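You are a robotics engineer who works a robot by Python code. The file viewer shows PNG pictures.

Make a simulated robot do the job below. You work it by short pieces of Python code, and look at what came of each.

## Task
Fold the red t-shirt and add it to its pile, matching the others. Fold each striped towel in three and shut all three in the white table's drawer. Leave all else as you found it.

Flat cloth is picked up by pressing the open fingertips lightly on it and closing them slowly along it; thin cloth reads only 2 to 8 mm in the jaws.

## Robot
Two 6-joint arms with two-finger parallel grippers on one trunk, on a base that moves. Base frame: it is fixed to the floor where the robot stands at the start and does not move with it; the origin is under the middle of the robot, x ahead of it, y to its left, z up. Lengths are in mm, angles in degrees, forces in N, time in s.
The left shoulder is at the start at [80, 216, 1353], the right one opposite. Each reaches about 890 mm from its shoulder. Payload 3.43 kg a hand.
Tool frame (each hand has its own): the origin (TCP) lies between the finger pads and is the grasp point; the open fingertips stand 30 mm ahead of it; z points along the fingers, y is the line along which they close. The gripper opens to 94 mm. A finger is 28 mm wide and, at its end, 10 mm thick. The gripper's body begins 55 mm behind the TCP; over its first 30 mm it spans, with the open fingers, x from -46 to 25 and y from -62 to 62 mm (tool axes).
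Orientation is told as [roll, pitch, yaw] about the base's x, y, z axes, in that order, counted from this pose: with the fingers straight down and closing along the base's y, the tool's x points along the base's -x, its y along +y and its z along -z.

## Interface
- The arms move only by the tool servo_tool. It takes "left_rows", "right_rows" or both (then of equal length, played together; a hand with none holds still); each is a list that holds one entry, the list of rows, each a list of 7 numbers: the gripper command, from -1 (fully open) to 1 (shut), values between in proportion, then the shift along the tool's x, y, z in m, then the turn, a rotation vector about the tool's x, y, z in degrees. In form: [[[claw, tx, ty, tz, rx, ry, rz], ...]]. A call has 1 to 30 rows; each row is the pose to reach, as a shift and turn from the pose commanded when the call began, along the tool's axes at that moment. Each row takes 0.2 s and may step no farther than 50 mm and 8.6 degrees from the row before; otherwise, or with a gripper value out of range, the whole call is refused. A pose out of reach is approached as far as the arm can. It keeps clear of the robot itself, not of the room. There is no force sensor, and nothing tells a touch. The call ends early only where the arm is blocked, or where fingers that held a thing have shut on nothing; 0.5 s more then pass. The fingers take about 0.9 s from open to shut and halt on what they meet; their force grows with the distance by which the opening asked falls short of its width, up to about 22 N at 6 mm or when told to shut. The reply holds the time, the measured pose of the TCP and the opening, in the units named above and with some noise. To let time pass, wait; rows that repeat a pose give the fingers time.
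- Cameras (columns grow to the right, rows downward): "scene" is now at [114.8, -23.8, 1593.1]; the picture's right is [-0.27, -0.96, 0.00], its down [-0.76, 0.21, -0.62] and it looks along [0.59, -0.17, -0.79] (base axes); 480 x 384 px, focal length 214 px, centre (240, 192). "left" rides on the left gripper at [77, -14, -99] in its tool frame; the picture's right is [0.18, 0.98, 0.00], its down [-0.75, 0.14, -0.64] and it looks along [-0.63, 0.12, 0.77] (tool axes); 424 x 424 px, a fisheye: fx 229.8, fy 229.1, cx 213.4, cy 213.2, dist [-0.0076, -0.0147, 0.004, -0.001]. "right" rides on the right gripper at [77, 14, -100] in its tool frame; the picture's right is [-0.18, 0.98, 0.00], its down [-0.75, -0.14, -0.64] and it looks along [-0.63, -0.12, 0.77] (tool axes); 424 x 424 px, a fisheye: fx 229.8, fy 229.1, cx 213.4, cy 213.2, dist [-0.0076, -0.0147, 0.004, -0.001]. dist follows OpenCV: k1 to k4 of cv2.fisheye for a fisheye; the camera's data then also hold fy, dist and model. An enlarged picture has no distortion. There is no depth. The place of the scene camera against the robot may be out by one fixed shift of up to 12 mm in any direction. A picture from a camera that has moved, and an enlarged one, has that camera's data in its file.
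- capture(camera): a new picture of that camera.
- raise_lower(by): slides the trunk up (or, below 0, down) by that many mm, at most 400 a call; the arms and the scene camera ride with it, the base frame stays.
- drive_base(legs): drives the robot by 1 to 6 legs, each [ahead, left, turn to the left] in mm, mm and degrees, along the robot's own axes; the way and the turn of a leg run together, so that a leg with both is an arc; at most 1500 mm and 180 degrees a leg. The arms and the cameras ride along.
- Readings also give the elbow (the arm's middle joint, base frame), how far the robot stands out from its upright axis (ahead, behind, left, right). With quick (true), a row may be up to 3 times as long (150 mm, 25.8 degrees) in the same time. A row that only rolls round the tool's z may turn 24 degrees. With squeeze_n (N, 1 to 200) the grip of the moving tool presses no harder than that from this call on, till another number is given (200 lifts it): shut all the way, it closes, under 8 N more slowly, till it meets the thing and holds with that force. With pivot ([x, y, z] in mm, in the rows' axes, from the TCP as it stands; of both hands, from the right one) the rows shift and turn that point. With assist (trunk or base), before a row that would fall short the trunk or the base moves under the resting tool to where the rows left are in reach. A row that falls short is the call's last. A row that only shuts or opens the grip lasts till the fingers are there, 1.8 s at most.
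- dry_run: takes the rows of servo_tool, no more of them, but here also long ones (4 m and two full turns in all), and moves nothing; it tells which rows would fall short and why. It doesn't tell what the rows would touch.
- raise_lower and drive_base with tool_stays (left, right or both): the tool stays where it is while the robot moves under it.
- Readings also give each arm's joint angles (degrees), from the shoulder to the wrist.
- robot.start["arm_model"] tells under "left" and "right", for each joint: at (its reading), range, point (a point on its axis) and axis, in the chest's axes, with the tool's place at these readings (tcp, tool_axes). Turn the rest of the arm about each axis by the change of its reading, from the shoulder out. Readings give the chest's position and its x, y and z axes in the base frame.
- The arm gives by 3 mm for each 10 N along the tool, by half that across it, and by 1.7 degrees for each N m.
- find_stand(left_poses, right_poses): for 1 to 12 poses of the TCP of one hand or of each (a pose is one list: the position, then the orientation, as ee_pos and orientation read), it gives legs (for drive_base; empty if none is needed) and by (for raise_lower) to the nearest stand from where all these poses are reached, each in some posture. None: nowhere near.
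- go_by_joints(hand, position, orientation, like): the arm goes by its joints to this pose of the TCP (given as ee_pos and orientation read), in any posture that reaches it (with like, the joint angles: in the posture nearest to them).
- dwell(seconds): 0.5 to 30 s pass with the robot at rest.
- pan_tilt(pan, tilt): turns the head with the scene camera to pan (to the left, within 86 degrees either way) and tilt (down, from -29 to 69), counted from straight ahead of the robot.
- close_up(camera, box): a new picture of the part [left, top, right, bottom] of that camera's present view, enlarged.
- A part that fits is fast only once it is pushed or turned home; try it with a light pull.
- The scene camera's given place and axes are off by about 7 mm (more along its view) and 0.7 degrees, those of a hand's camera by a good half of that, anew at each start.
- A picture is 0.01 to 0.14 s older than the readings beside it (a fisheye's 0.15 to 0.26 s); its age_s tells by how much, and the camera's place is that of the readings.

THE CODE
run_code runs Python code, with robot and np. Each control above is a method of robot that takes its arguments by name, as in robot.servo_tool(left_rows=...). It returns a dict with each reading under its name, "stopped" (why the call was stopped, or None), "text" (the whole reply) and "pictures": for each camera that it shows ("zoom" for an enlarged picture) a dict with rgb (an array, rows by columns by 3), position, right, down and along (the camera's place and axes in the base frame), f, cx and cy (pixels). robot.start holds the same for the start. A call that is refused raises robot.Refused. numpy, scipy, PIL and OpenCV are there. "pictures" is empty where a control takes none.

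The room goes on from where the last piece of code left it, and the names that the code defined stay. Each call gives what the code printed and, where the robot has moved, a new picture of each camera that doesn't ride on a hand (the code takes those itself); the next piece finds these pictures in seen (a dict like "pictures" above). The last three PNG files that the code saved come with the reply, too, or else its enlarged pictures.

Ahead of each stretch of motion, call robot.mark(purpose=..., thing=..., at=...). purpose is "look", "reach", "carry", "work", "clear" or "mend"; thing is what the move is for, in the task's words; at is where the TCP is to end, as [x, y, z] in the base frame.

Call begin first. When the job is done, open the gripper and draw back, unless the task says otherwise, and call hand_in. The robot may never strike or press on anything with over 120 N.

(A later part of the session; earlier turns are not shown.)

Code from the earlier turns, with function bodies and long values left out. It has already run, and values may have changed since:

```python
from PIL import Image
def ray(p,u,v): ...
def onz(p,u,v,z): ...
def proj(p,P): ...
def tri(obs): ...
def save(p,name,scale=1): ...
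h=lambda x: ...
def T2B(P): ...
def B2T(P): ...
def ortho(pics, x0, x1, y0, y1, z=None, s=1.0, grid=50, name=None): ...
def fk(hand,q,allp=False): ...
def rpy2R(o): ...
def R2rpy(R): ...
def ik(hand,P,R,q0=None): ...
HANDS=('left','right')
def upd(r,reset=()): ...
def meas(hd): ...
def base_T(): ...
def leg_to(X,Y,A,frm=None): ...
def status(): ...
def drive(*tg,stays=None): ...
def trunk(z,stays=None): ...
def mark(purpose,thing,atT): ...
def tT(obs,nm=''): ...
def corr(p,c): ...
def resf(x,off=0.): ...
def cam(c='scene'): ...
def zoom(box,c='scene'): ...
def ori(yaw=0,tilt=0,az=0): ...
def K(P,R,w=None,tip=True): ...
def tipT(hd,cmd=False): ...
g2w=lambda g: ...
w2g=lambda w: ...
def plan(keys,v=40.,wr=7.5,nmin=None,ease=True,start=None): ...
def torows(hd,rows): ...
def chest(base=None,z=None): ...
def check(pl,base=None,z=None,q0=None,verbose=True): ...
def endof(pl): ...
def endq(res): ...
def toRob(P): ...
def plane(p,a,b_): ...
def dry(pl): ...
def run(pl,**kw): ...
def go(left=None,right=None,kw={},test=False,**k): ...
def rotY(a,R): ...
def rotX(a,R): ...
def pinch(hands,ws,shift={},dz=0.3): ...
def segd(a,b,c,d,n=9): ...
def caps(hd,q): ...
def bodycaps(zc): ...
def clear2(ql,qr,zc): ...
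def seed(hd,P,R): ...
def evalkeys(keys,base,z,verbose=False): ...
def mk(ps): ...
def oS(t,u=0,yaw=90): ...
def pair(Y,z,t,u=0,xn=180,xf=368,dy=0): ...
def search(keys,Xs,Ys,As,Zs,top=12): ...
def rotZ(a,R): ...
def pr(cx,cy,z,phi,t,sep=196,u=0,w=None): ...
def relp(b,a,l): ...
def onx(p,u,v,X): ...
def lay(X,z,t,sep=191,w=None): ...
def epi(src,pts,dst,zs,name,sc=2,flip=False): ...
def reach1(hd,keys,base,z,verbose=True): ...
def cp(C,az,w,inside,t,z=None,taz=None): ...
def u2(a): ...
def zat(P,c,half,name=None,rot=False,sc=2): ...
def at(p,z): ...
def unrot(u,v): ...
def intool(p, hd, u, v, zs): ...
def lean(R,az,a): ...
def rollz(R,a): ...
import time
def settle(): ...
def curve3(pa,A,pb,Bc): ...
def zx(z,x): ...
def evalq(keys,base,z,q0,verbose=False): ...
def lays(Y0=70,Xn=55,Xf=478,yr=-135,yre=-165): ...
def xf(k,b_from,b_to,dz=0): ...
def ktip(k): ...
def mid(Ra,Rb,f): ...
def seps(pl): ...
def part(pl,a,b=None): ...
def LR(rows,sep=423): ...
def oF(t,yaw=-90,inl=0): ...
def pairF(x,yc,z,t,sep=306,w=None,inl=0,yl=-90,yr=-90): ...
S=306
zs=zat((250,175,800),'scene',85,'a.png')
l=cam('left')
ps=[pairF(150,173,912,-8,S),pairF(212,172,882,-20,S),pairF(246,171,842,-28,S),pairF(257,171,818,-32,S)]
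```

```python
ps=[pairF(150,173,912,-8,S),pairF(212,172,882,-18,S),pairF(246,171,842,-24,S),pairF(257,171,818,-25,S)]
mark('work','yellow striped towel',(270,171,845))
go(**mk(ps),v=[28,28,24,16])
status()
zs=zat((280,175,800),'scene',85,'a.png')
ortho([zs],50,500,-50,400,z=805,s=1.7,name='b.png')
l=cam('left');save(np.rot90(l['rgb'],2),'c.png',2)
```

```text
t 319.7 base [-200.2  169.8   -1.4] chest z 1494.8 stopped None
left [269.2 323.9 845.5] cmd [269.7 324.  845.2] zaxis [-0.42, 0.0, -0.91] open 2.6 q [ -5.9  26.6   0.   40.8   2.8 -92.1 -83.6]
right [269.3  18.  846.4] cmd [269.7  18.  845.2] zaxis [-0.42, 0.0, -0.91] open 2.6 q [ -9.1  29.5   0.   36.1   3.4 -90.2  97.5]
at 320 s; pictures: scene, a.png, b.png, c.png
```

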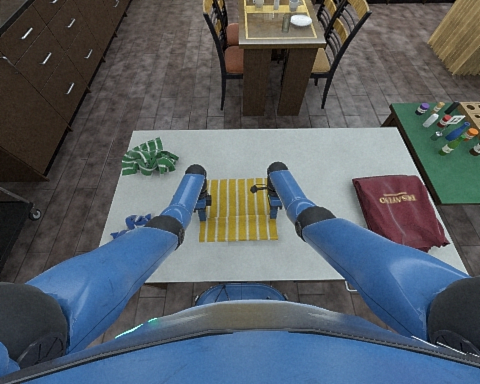

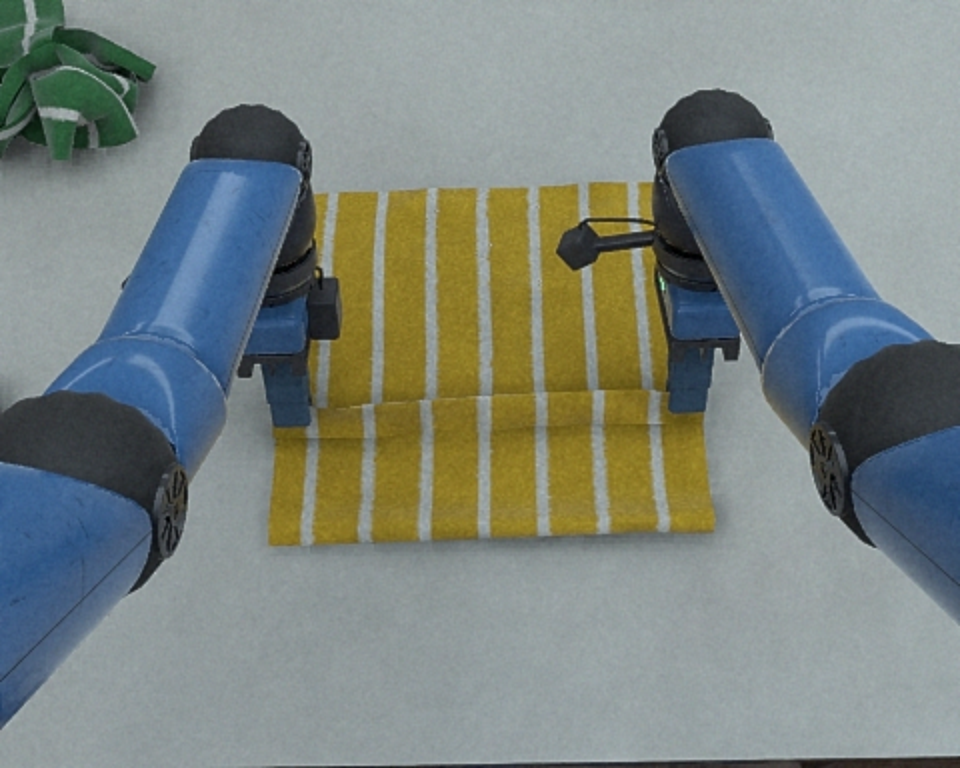

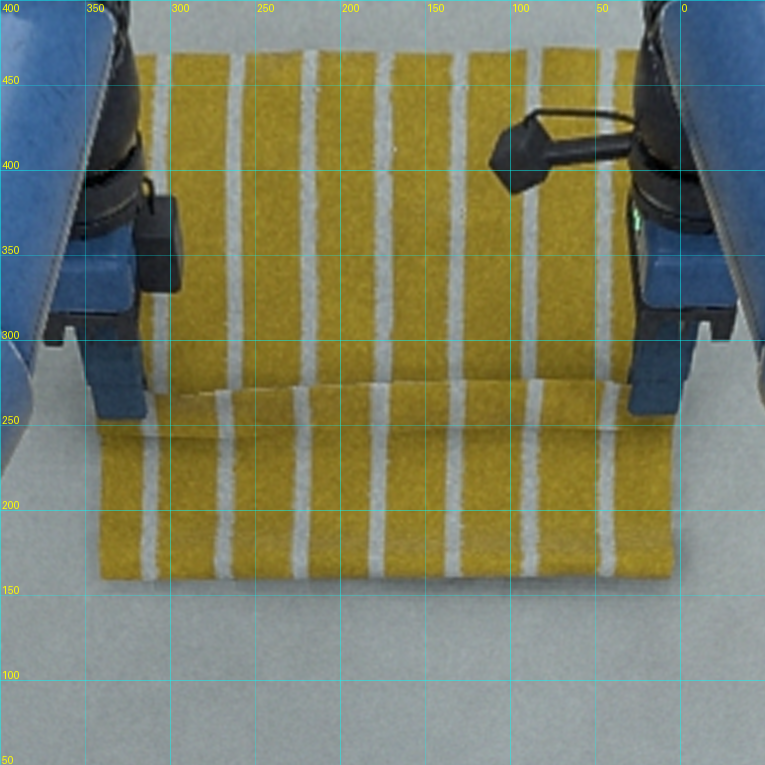

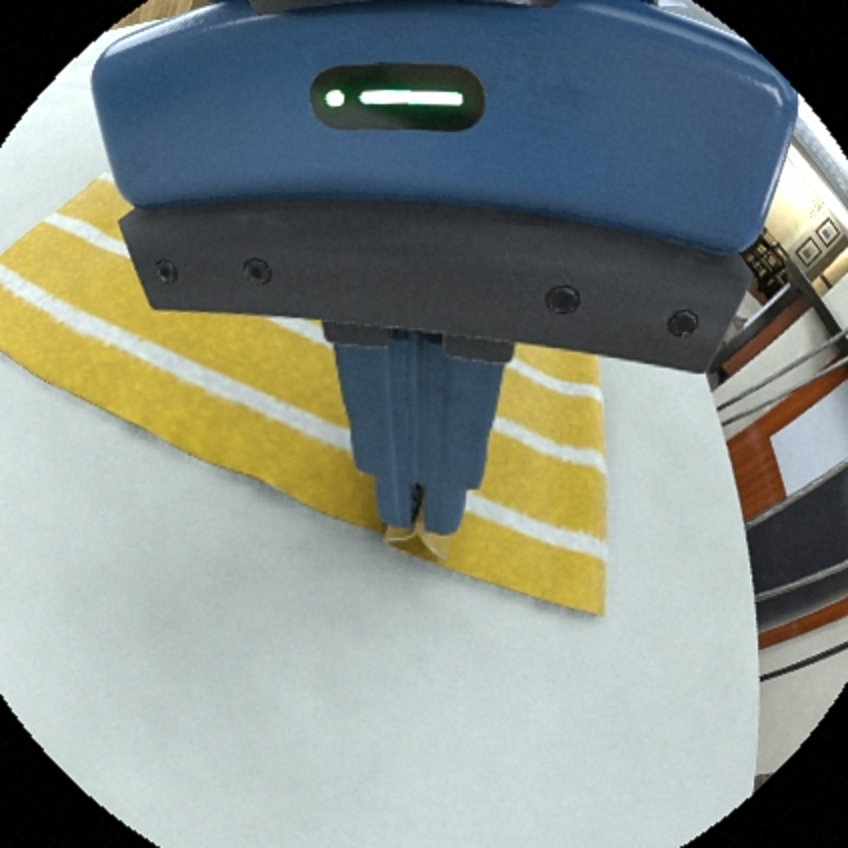

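```python
ps=[pairF(266,171,819,-18,S,w=18),pairF(279,171,819,-9,S,w=36),pairF(322,171,815,0,S,w=40),pairF(355,171,850,3,S,w=40)]
mark('clear','yellow striped towel',(355,171,880))
go(**mk(ps),v=[14,14,22,30],nmin=[2,2,1,1],ease=False)
status()
zs=zat((300,175,800),'scene',80,'a.png')
ortho([zs],100,500,-50,400,z=805,s=1.7,name='b.png')
l=cam('left');save(np.rot90(l['rgb'],2),'c.png',2)
```

```text
t 321.9 base [-200.3  169.7   -1.4] chest z 1494.8 stopped None
left [353.3 324.3 880.5] cmd [353.4 324.  880. ] zaxis [0.06, 0.0, -1.0] open 40.5 q [ -6.1  18.7   0.   63.8  -0.5 -79.3 -82.9]
right [353.5  17.6 881. ] cmd [353.4  18.  880. ] zaxis [0.05, -0.0, -1.0] open 40.6 q [ -9.3  20.8   0.   60.7  -0.4 -78.7  98.4]
at 322 s; pictures: scene, a.png, b.png, c.png
```

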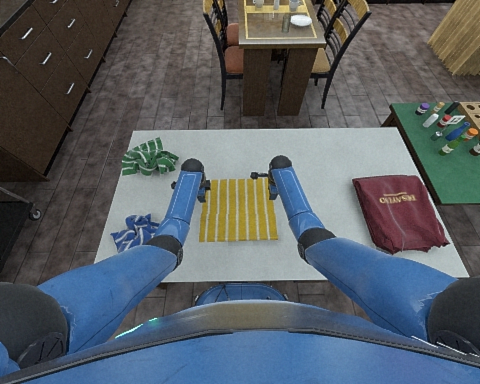

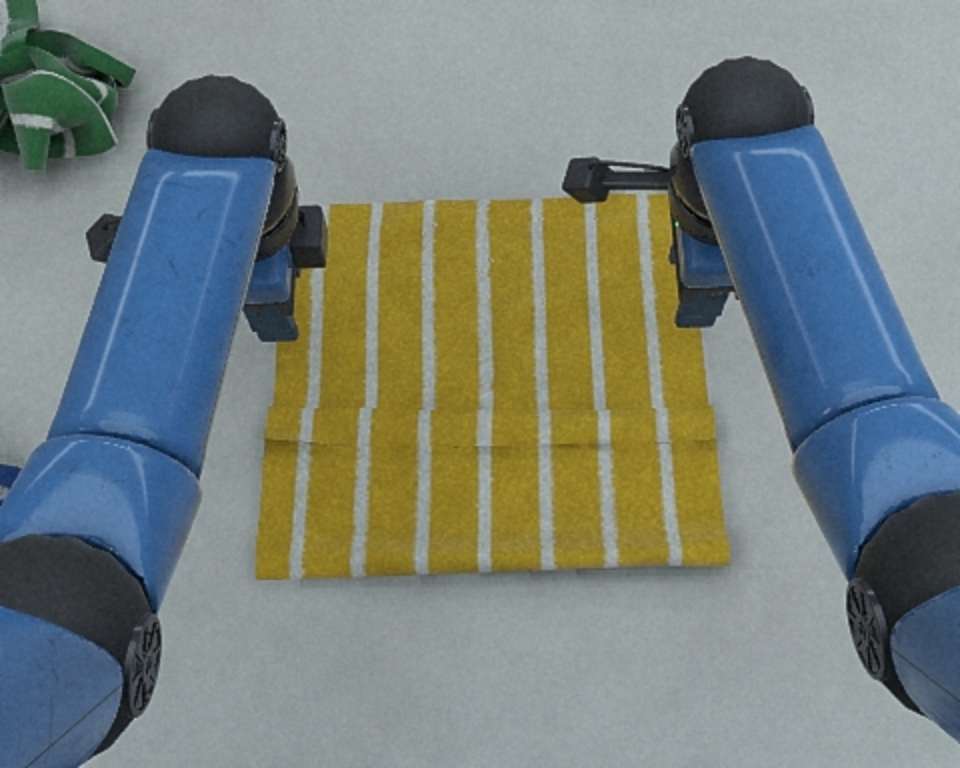

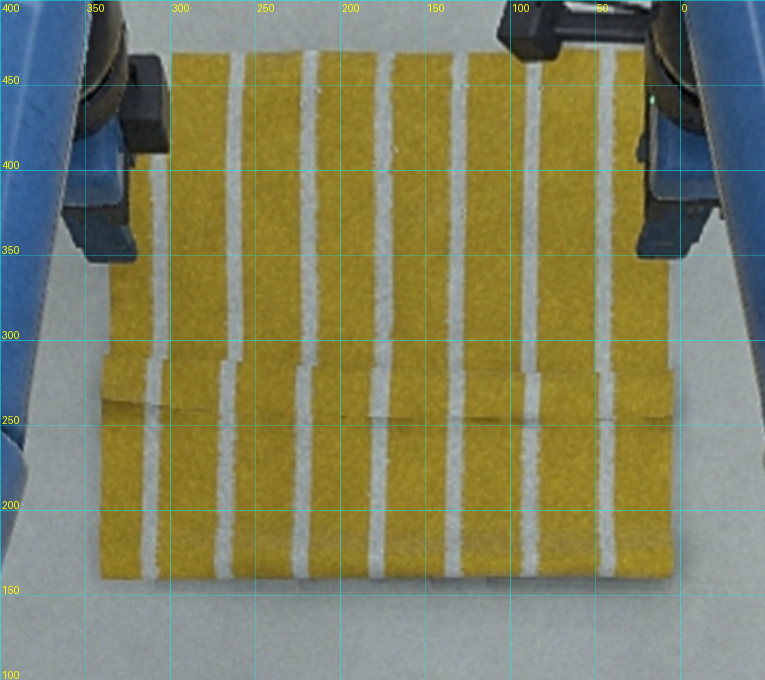

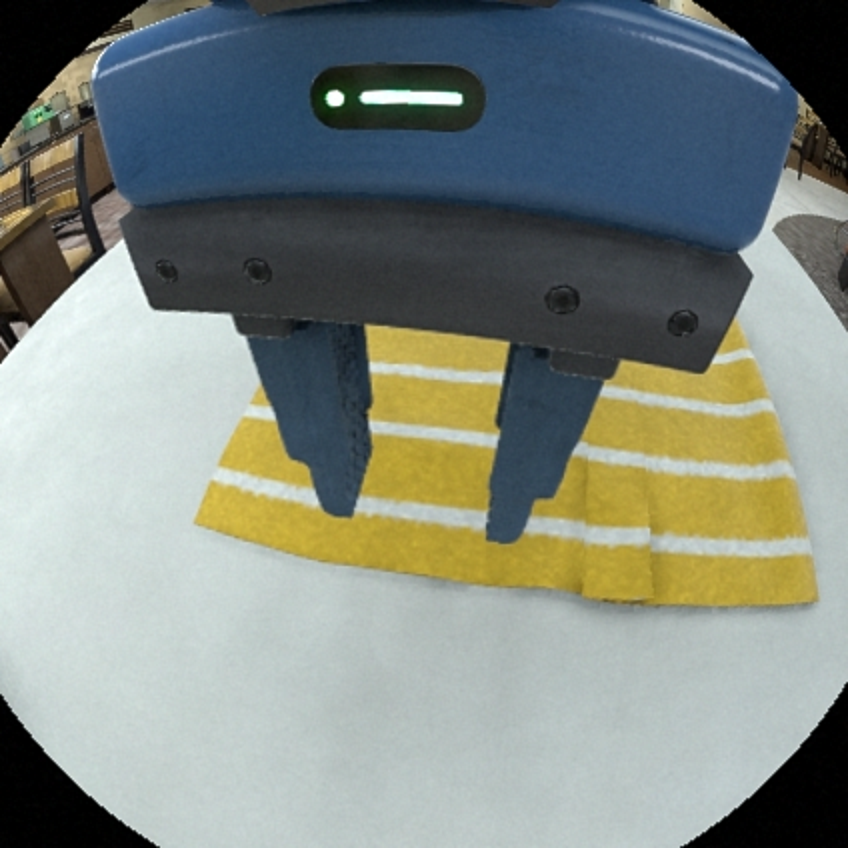

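```python
zl=zat((270,335,806),'left',36,'a.png',rot=True)
zr=zat((265,10,806),'right',36,'b.png',rot=True)
zs2=zat((265,310,806),'scene',40,'c.png')
```

```text
at 322 s; pictures: a.png, b.png, c.png
```

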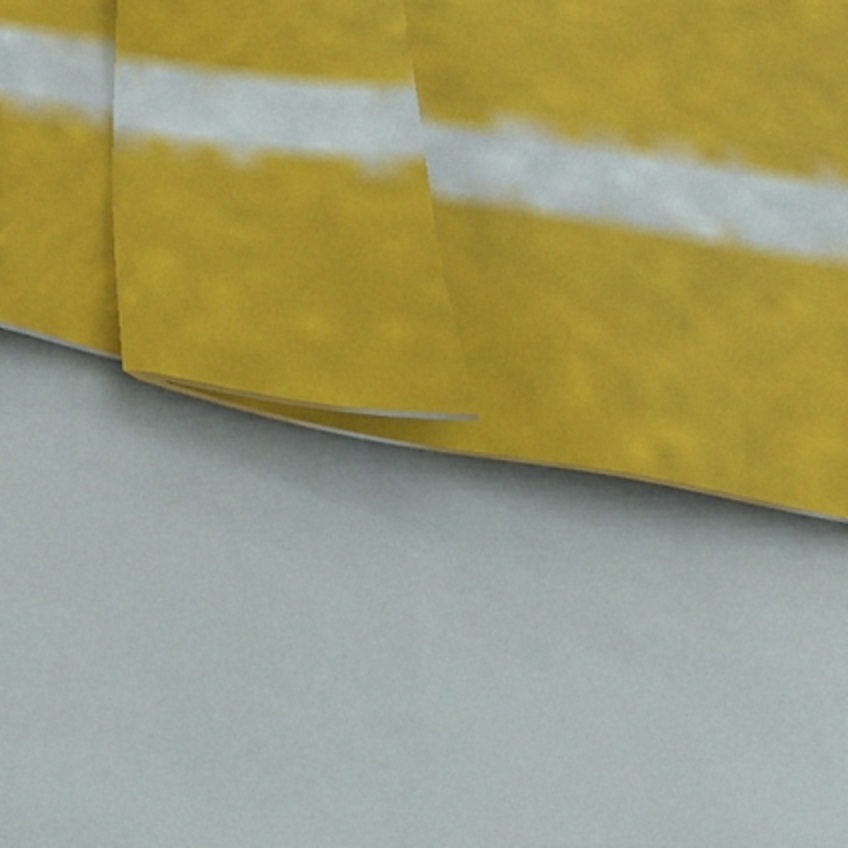

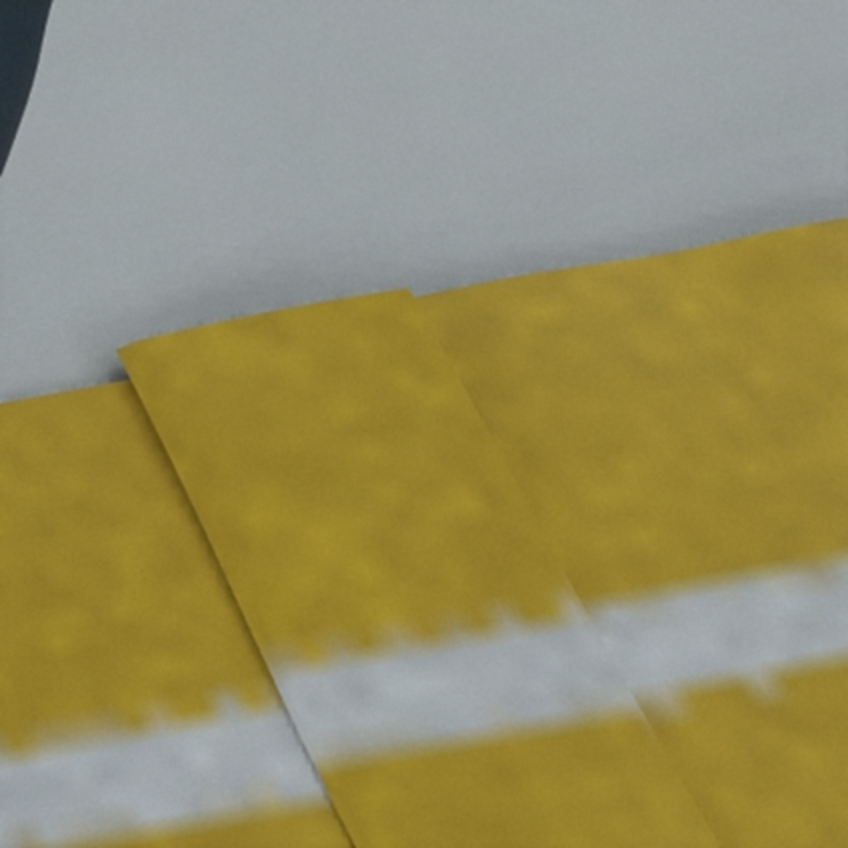

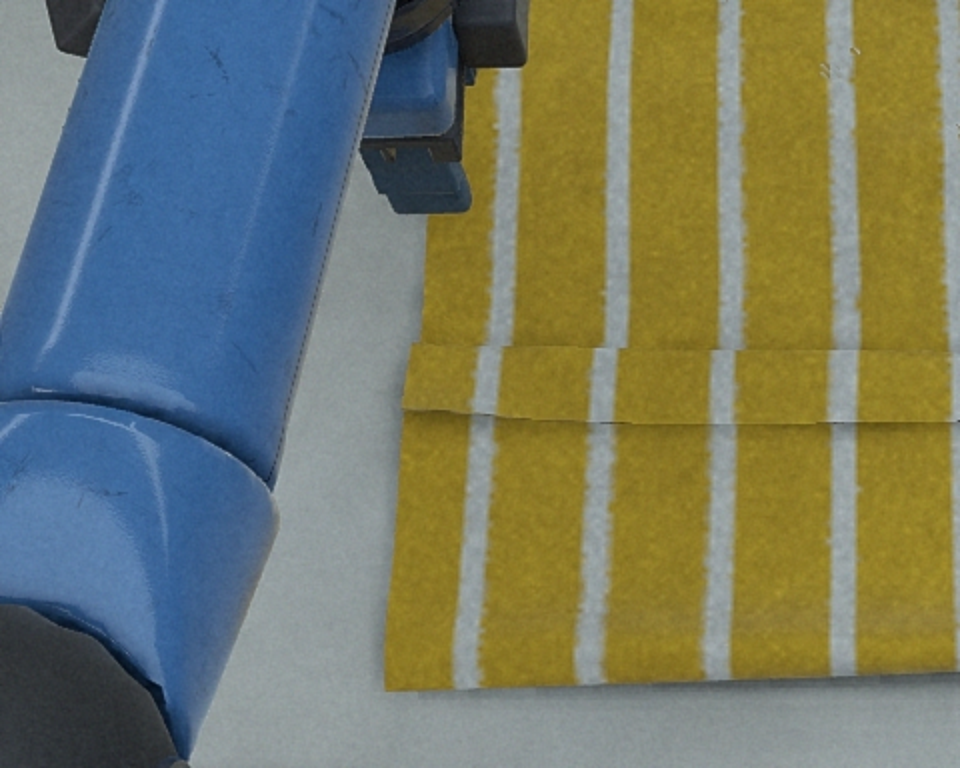

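```python
tT([(zl,*unrot(477,417)),(zs2,402,408)],'hem corner')
tT([(zl,*unrot(123,370)),(zs2,412,344)],'hinge corner')
tT([(zl,*unrot(418,122)),(zs2,483,413)],'hem stripe')
l=cam('left');tT([(l,*unrot(819,601)),(zs2,385,691)],'fold corner')
zs3=zat((265,40,806),'scene',40,'c.png')
```

```text
hem corner [262.4 339.3 810.9] [0.2 0.2]
hinge corner [291.  338.  804.1] [0.2 0.2]
hem stripe [261.1 309.4 807.6] [0.2 0.2]
fold corner [159.6 340.9 801. ] [0.2 0.2]
at 322 s; pictures: c.png
```

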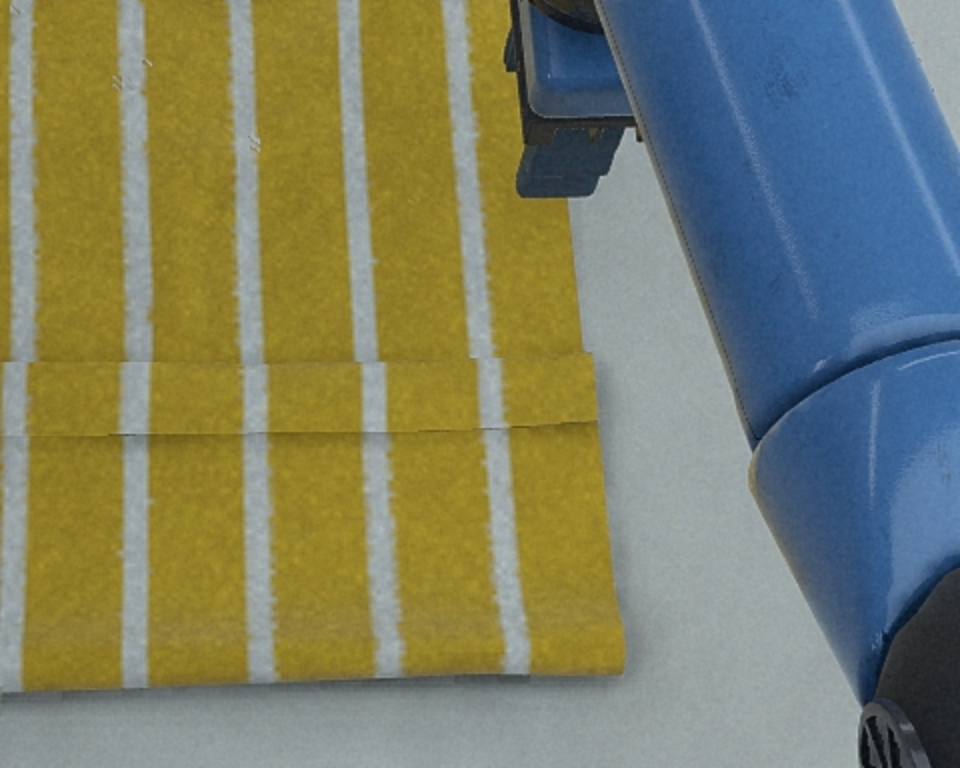

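```python
w=60
def st(dx,z,w=60): return K((259+dx+w/2,272,z),oF(0),w),K((254+dx+w/2,72,z),oF(0),w)
ps=[st(-6,825),st(-10,804.5),st(2,804.5),st(11,813),st(26,820),st(52,817),st(75,835)]
mark('mend','yellow striped towel',(362,172,865))
go(**mk(ps),v=[40,14,10,8,10,14,20],ease=False)
status()
zs=zat((300,175,800),'scene',80,'a.png')
ortho([zs],100,500,-50,400,z=805,s=1.7,name='b.png')
l=cam('left');save(np.rot90(l['rgb'],2),'c.png',2)
```

```text
t 325.1 base [-200.1  169.8   -1.4] chest z 1494.7 stopped None
left [364.1 271.9 865.2] cmd [364. 272. 865.] zaxis [-0.0, -0.0, -1.0] open 60.5 q [-11.8  26.3   0.   49.1   0.1 -75.4 -77.2]
right [359.   71.4 865.4] cmd [359.  72. 865.] zaxis [-0.0, -0.0, -1.0] open 59.7 q [-15.3  27.7   0.   46.9  -0.2 -74.5 104.4]
at 325 s; pictures: scene, a.png, b.png, c.png
```

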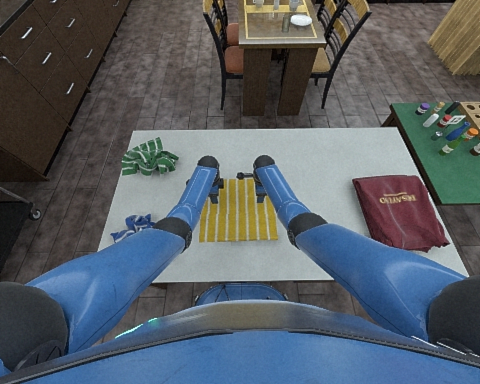

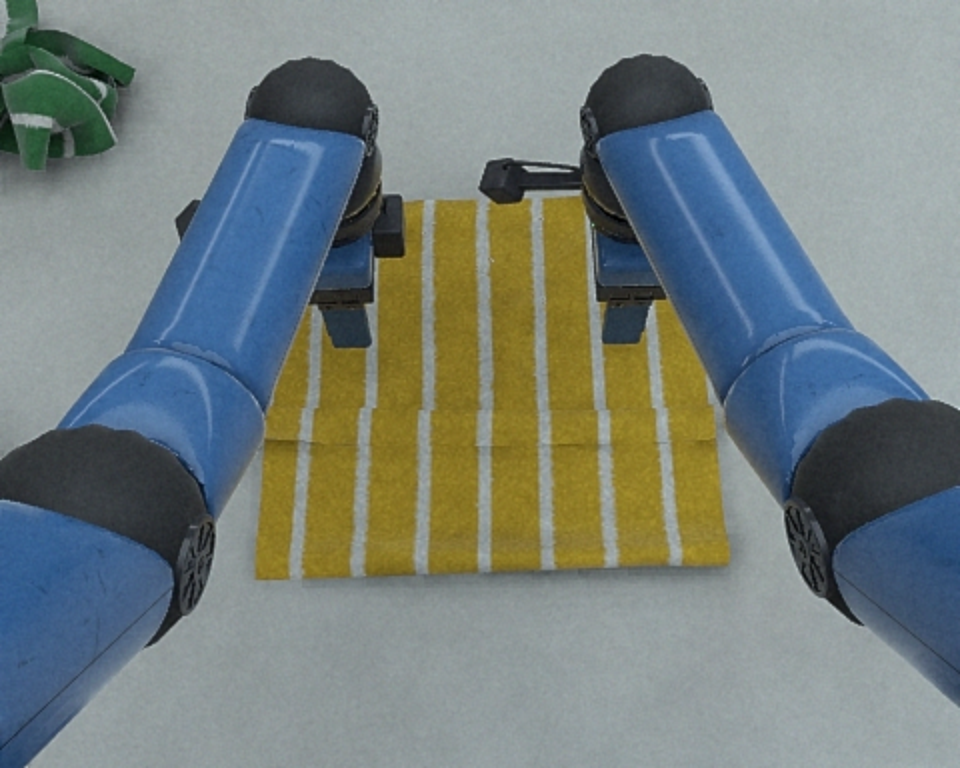

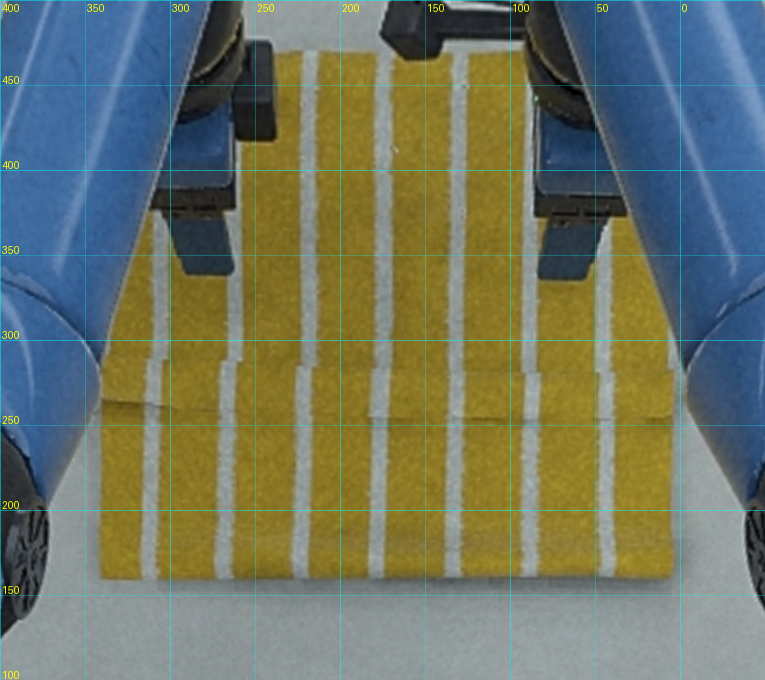

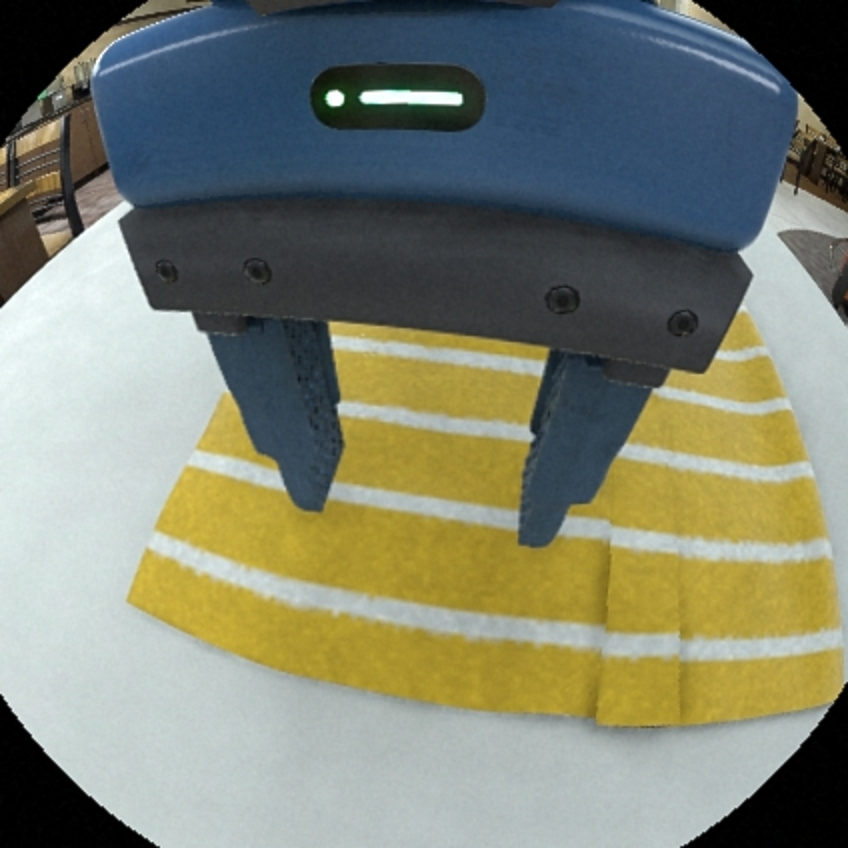

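```python
w=60
def st(dx,z,dy=0,w=60): return K((262+dx+w/2,331-dy,z),oF(0),w),K((255+dx+w/2,13+dy,z),oF(0),w)
mark('mend','yellow striped towel',(290,172,835))
go(**mk([st(-5,822,4),st(-7,804.3),st(-7,804.3),st(3,804.5)]),v=[40,12,10,6],nmin=[1,1,1,2],ease=False)
print(tipT('left'),tipT('right'))
zl=zat((268,335,808),'left',60,'a.png',rot=True)
zr=zat((262,15,808),'right',60,'b.png',rot=True)
```

```text
[295.5 330.4 804.9] [288.3  12.6 805.3]
at 327 s; pictures: scene, a.png, b.png
```

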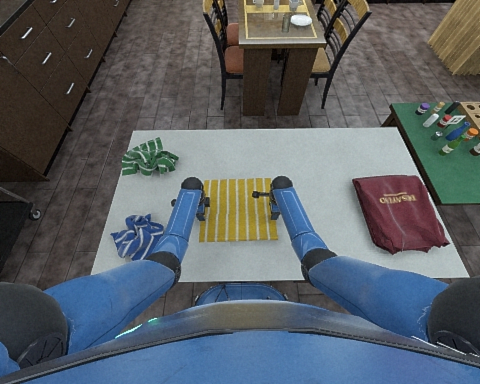

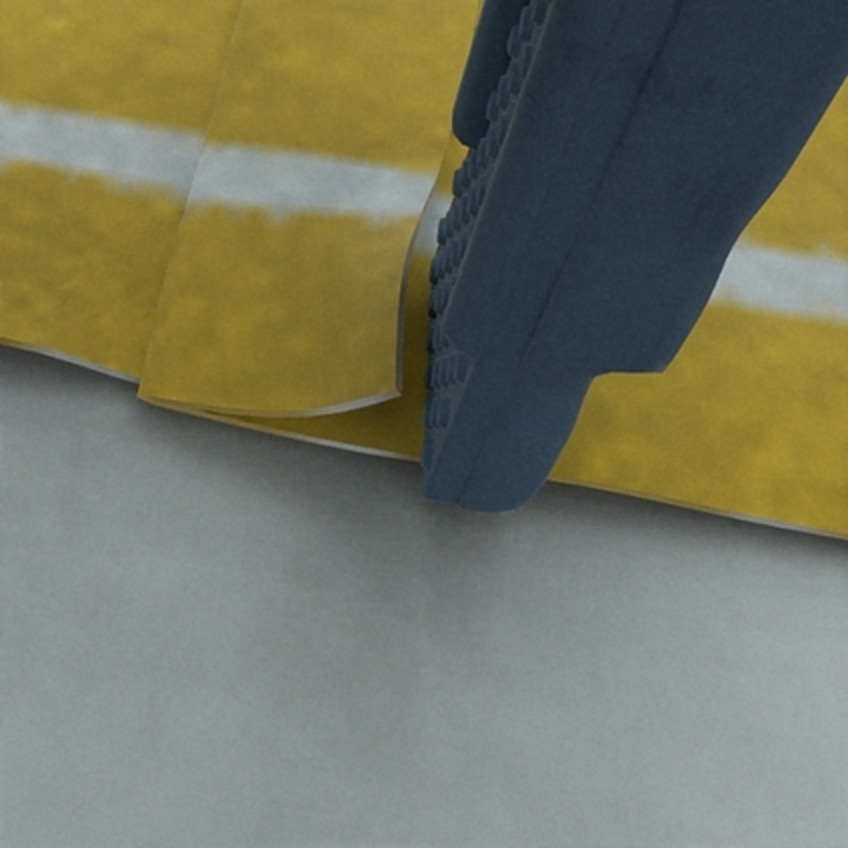

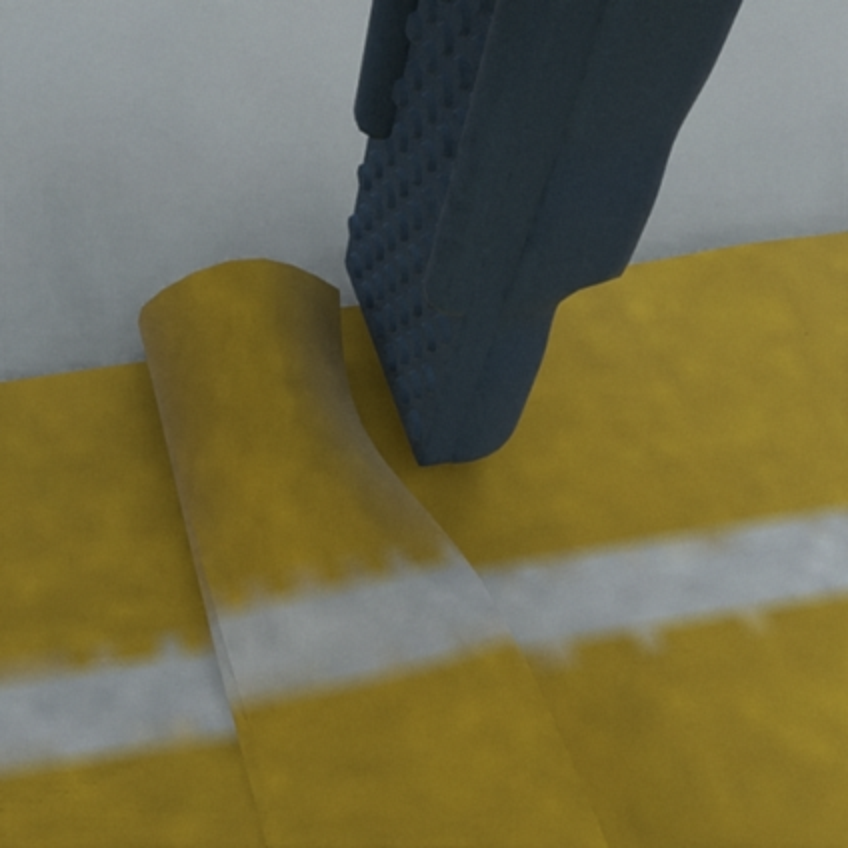

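```python
go(**mk([st(9,809),st(18,815),st(30,817),st(42,814)]),v=6,ease=False)
print(tipT('left'),tipT('right'))
zl=zat((290,325,808),'left',80,'a.png',rot=True)
zr=zat((285,25,808),'right',80,'b.png',rot=True)
zs=zat((290,175,800),'scene',60,'c.png')
```

```text
[334.5 331.  814. ] [327.3  12.7 814.8]
at 329 s; pictures: scene, a.png, b.png, c.png
```

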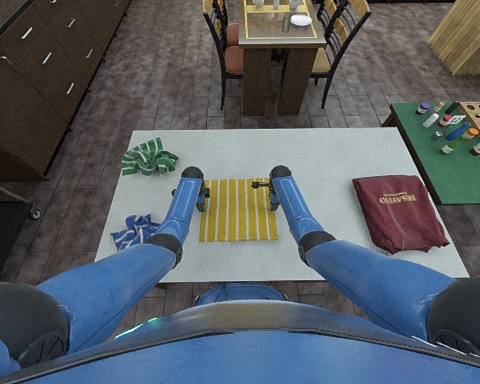

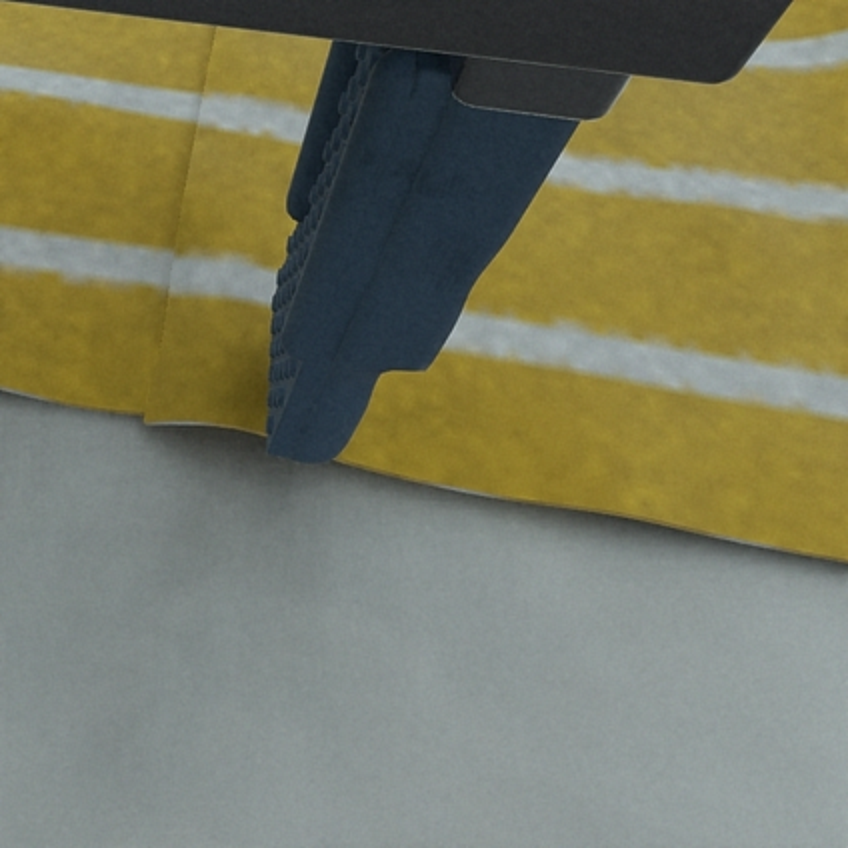

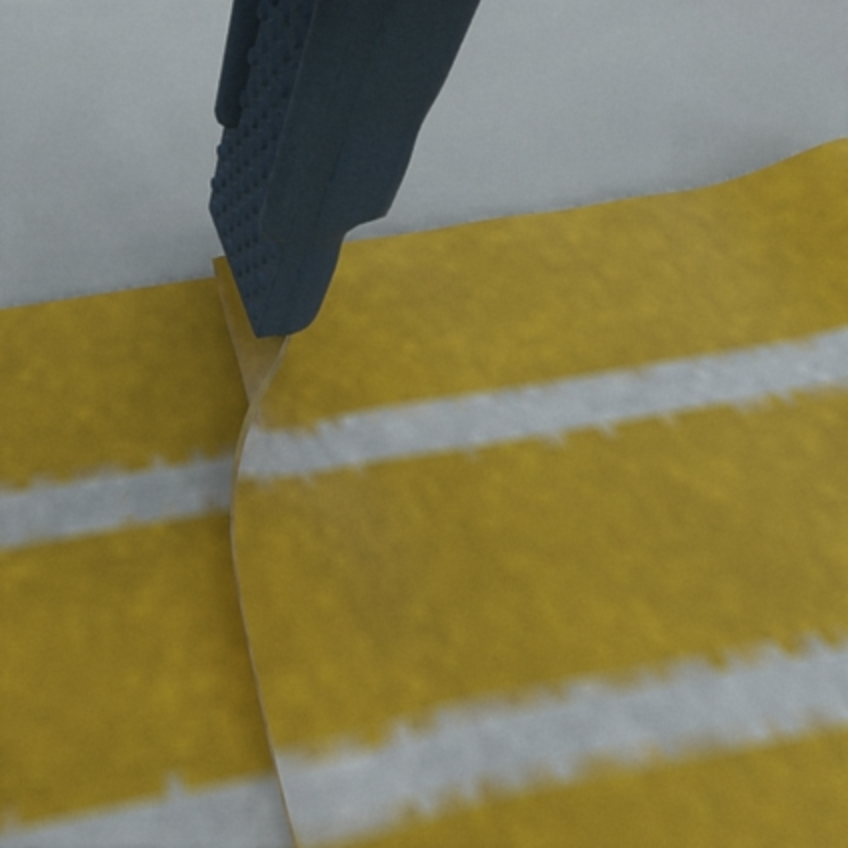

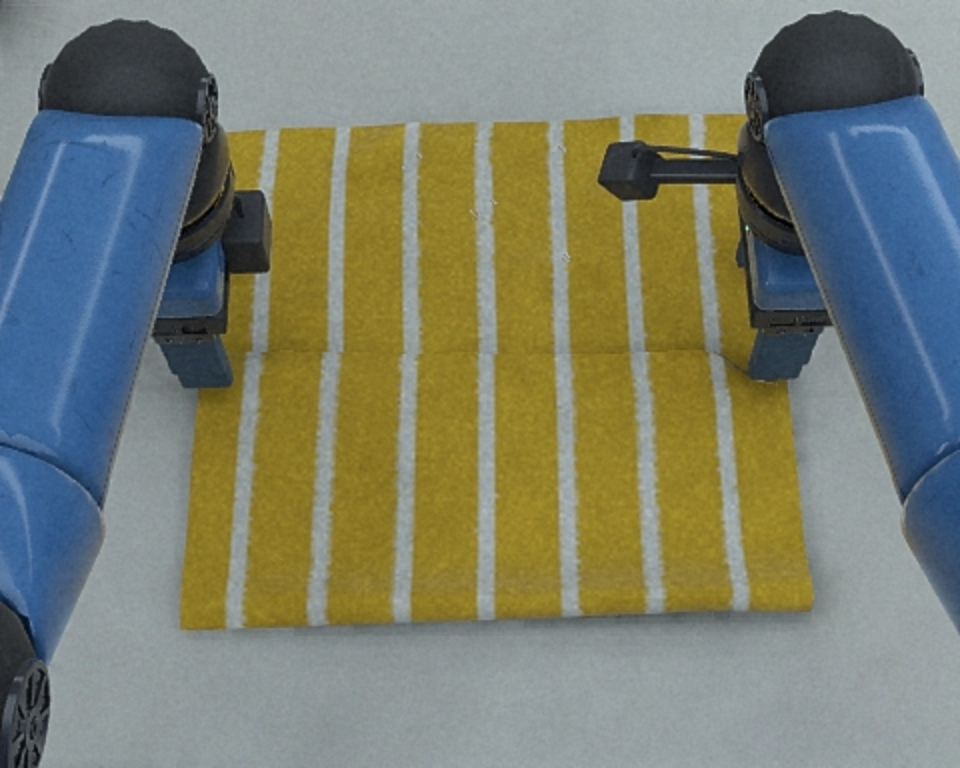

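```python
mark('reach','yellow striped towel',(444,171,833))
go(left=[K((348,329,822),oF(0),56),K((385,320,842),oF(0),42)],right=[K((342,14,822),oF(0),56),K((385,22,842),oF(0),42)],v=[14,30],ease=False)
trunk(1370,stays='both')
status()
zs=zat((320,175,800),'scene',90,'a.png')
ortho([zs],100,500,-50,400,z=804,s=1.7,name='b.png')
l=cam('left');r=cam('right')
a=ortho([l],400,500,280,360,z=802,s=5,grid=10);b=ortho([r],400,500,-20,60,z=802,s=5,grid=10)
Image.fromarray(np.hstack([a,b])).save('c.png')
```

```text
t 333.3 base [-200.2  169.8   -1.4] chest z 1371.6 stopped None
left [385.4 319.7 873.3] cmd [385.4 319.7 873.3] zaxis [0.0, -0.0, -1.0] open 42.6 q [  -5.9   24.8    0.    75.6    0.  -100.2  -83. ]
right [385.3  21.2 873. ] cmd [385.3  21.2 873. ] zaxis [0.0, -0.0, -1.0] open 41.8 q [ -9.1  26.4   0.   72.9  -0.2 -99.1  98.2]
at 333 s; pictures: scene, a.png, b.png, c.png
```

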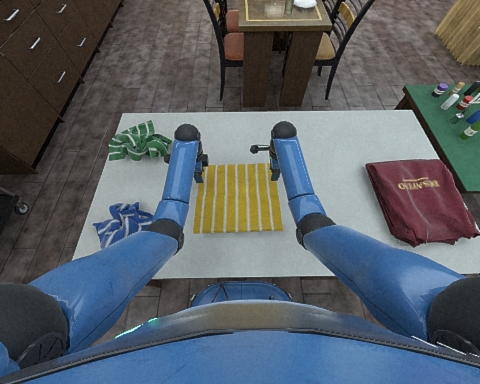

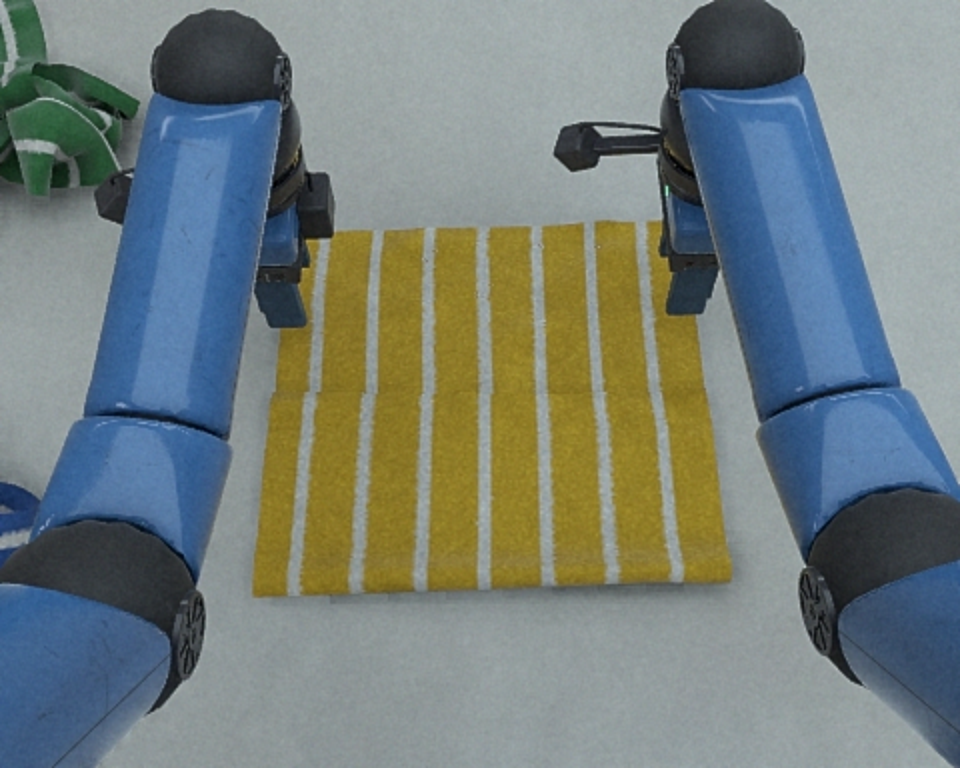

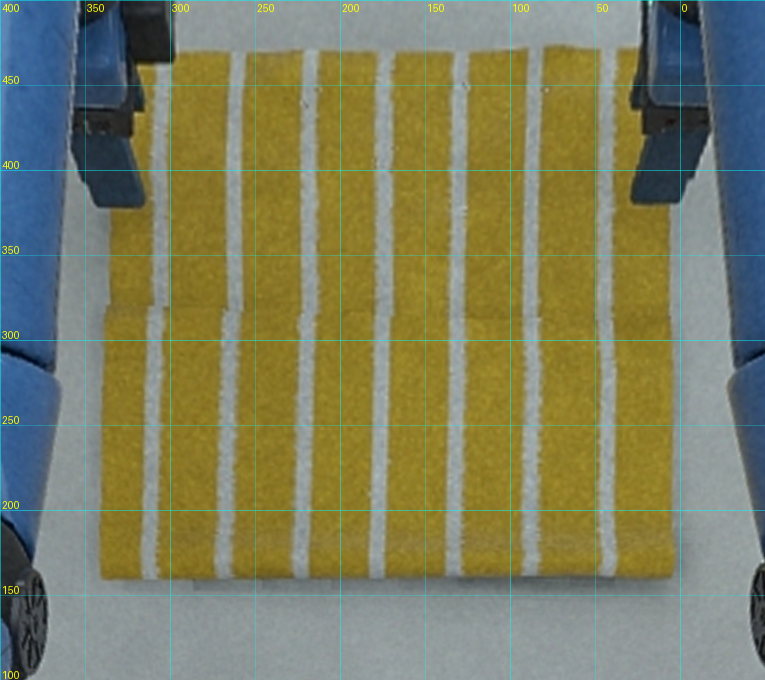

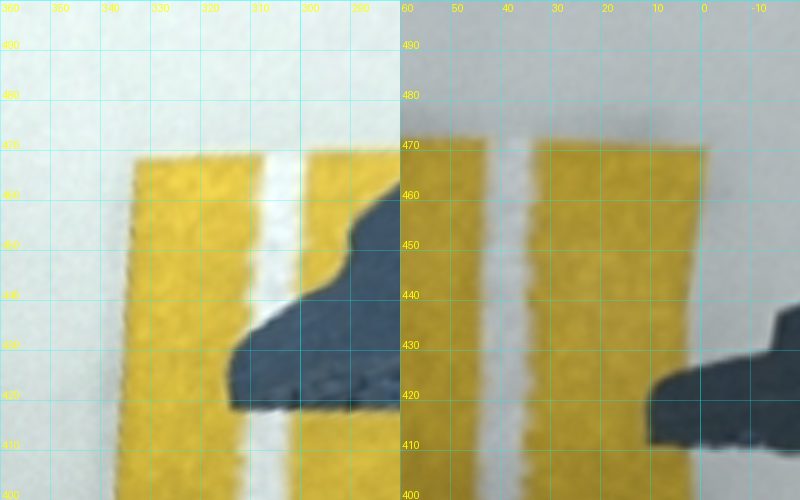

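```python
w=29
Rf=oF(-2)
pL=np.array([469-3-w/2,316,0]);pR=np.array([471-3-w/2,17,0])
mark('reach','yellow striped towel',(452,167,831))
go(left=[K(at(pL-[6,0,0],822),Rf,w),K(at(pL,807),Rf,w),K(at(pL,799.3),Rf,w)],right=[K(at(pR-[6,0,0],822),Rf,w),K(at(pR,807),Rf,w),K(at(pR,799.3),Rf,w)],v=[35,15,8],ease=False)
print(tipT('left'),tipT('right'))
zl=zat(tipT('left'),'left',70,'c.png',rot=True)
pinch(HANDS,[25,21,17,13,9,5,0,0],shift={'left':[-0.6,0,0.6],'right':[-0.6,0,0.6]})
status()
zl=zat(tipT('left'),'left',70,'a.png',rot=True);zr=zat(tipT('right'),'right',70,'b.png',rot=True)
```

```text
[450.5 316.3 802.2] [452.7  17.7 801.8]
t 339.7 base [-200.1  169.8   -1.4] chest z 1371.6 stopped None
left [452.5 315.9 831.8] cmd [451.9 316.  830.2] zaxis [-0.03, -0.0, -1.0] open 0.0 q [ -5.4  43.    0.   36.3   0.2 -81.2 -83.4]
right [454.9  17.7 831.3] cmd [453.9  17.  830.2] zaxis [-0.04, 0.01, -1.0] open 0.0 q [ -7.5  48.5   0.   25.5   0.5 -76.1  96.3]
at 340 s; pictures: scene, c.png, a.png, b.png
```

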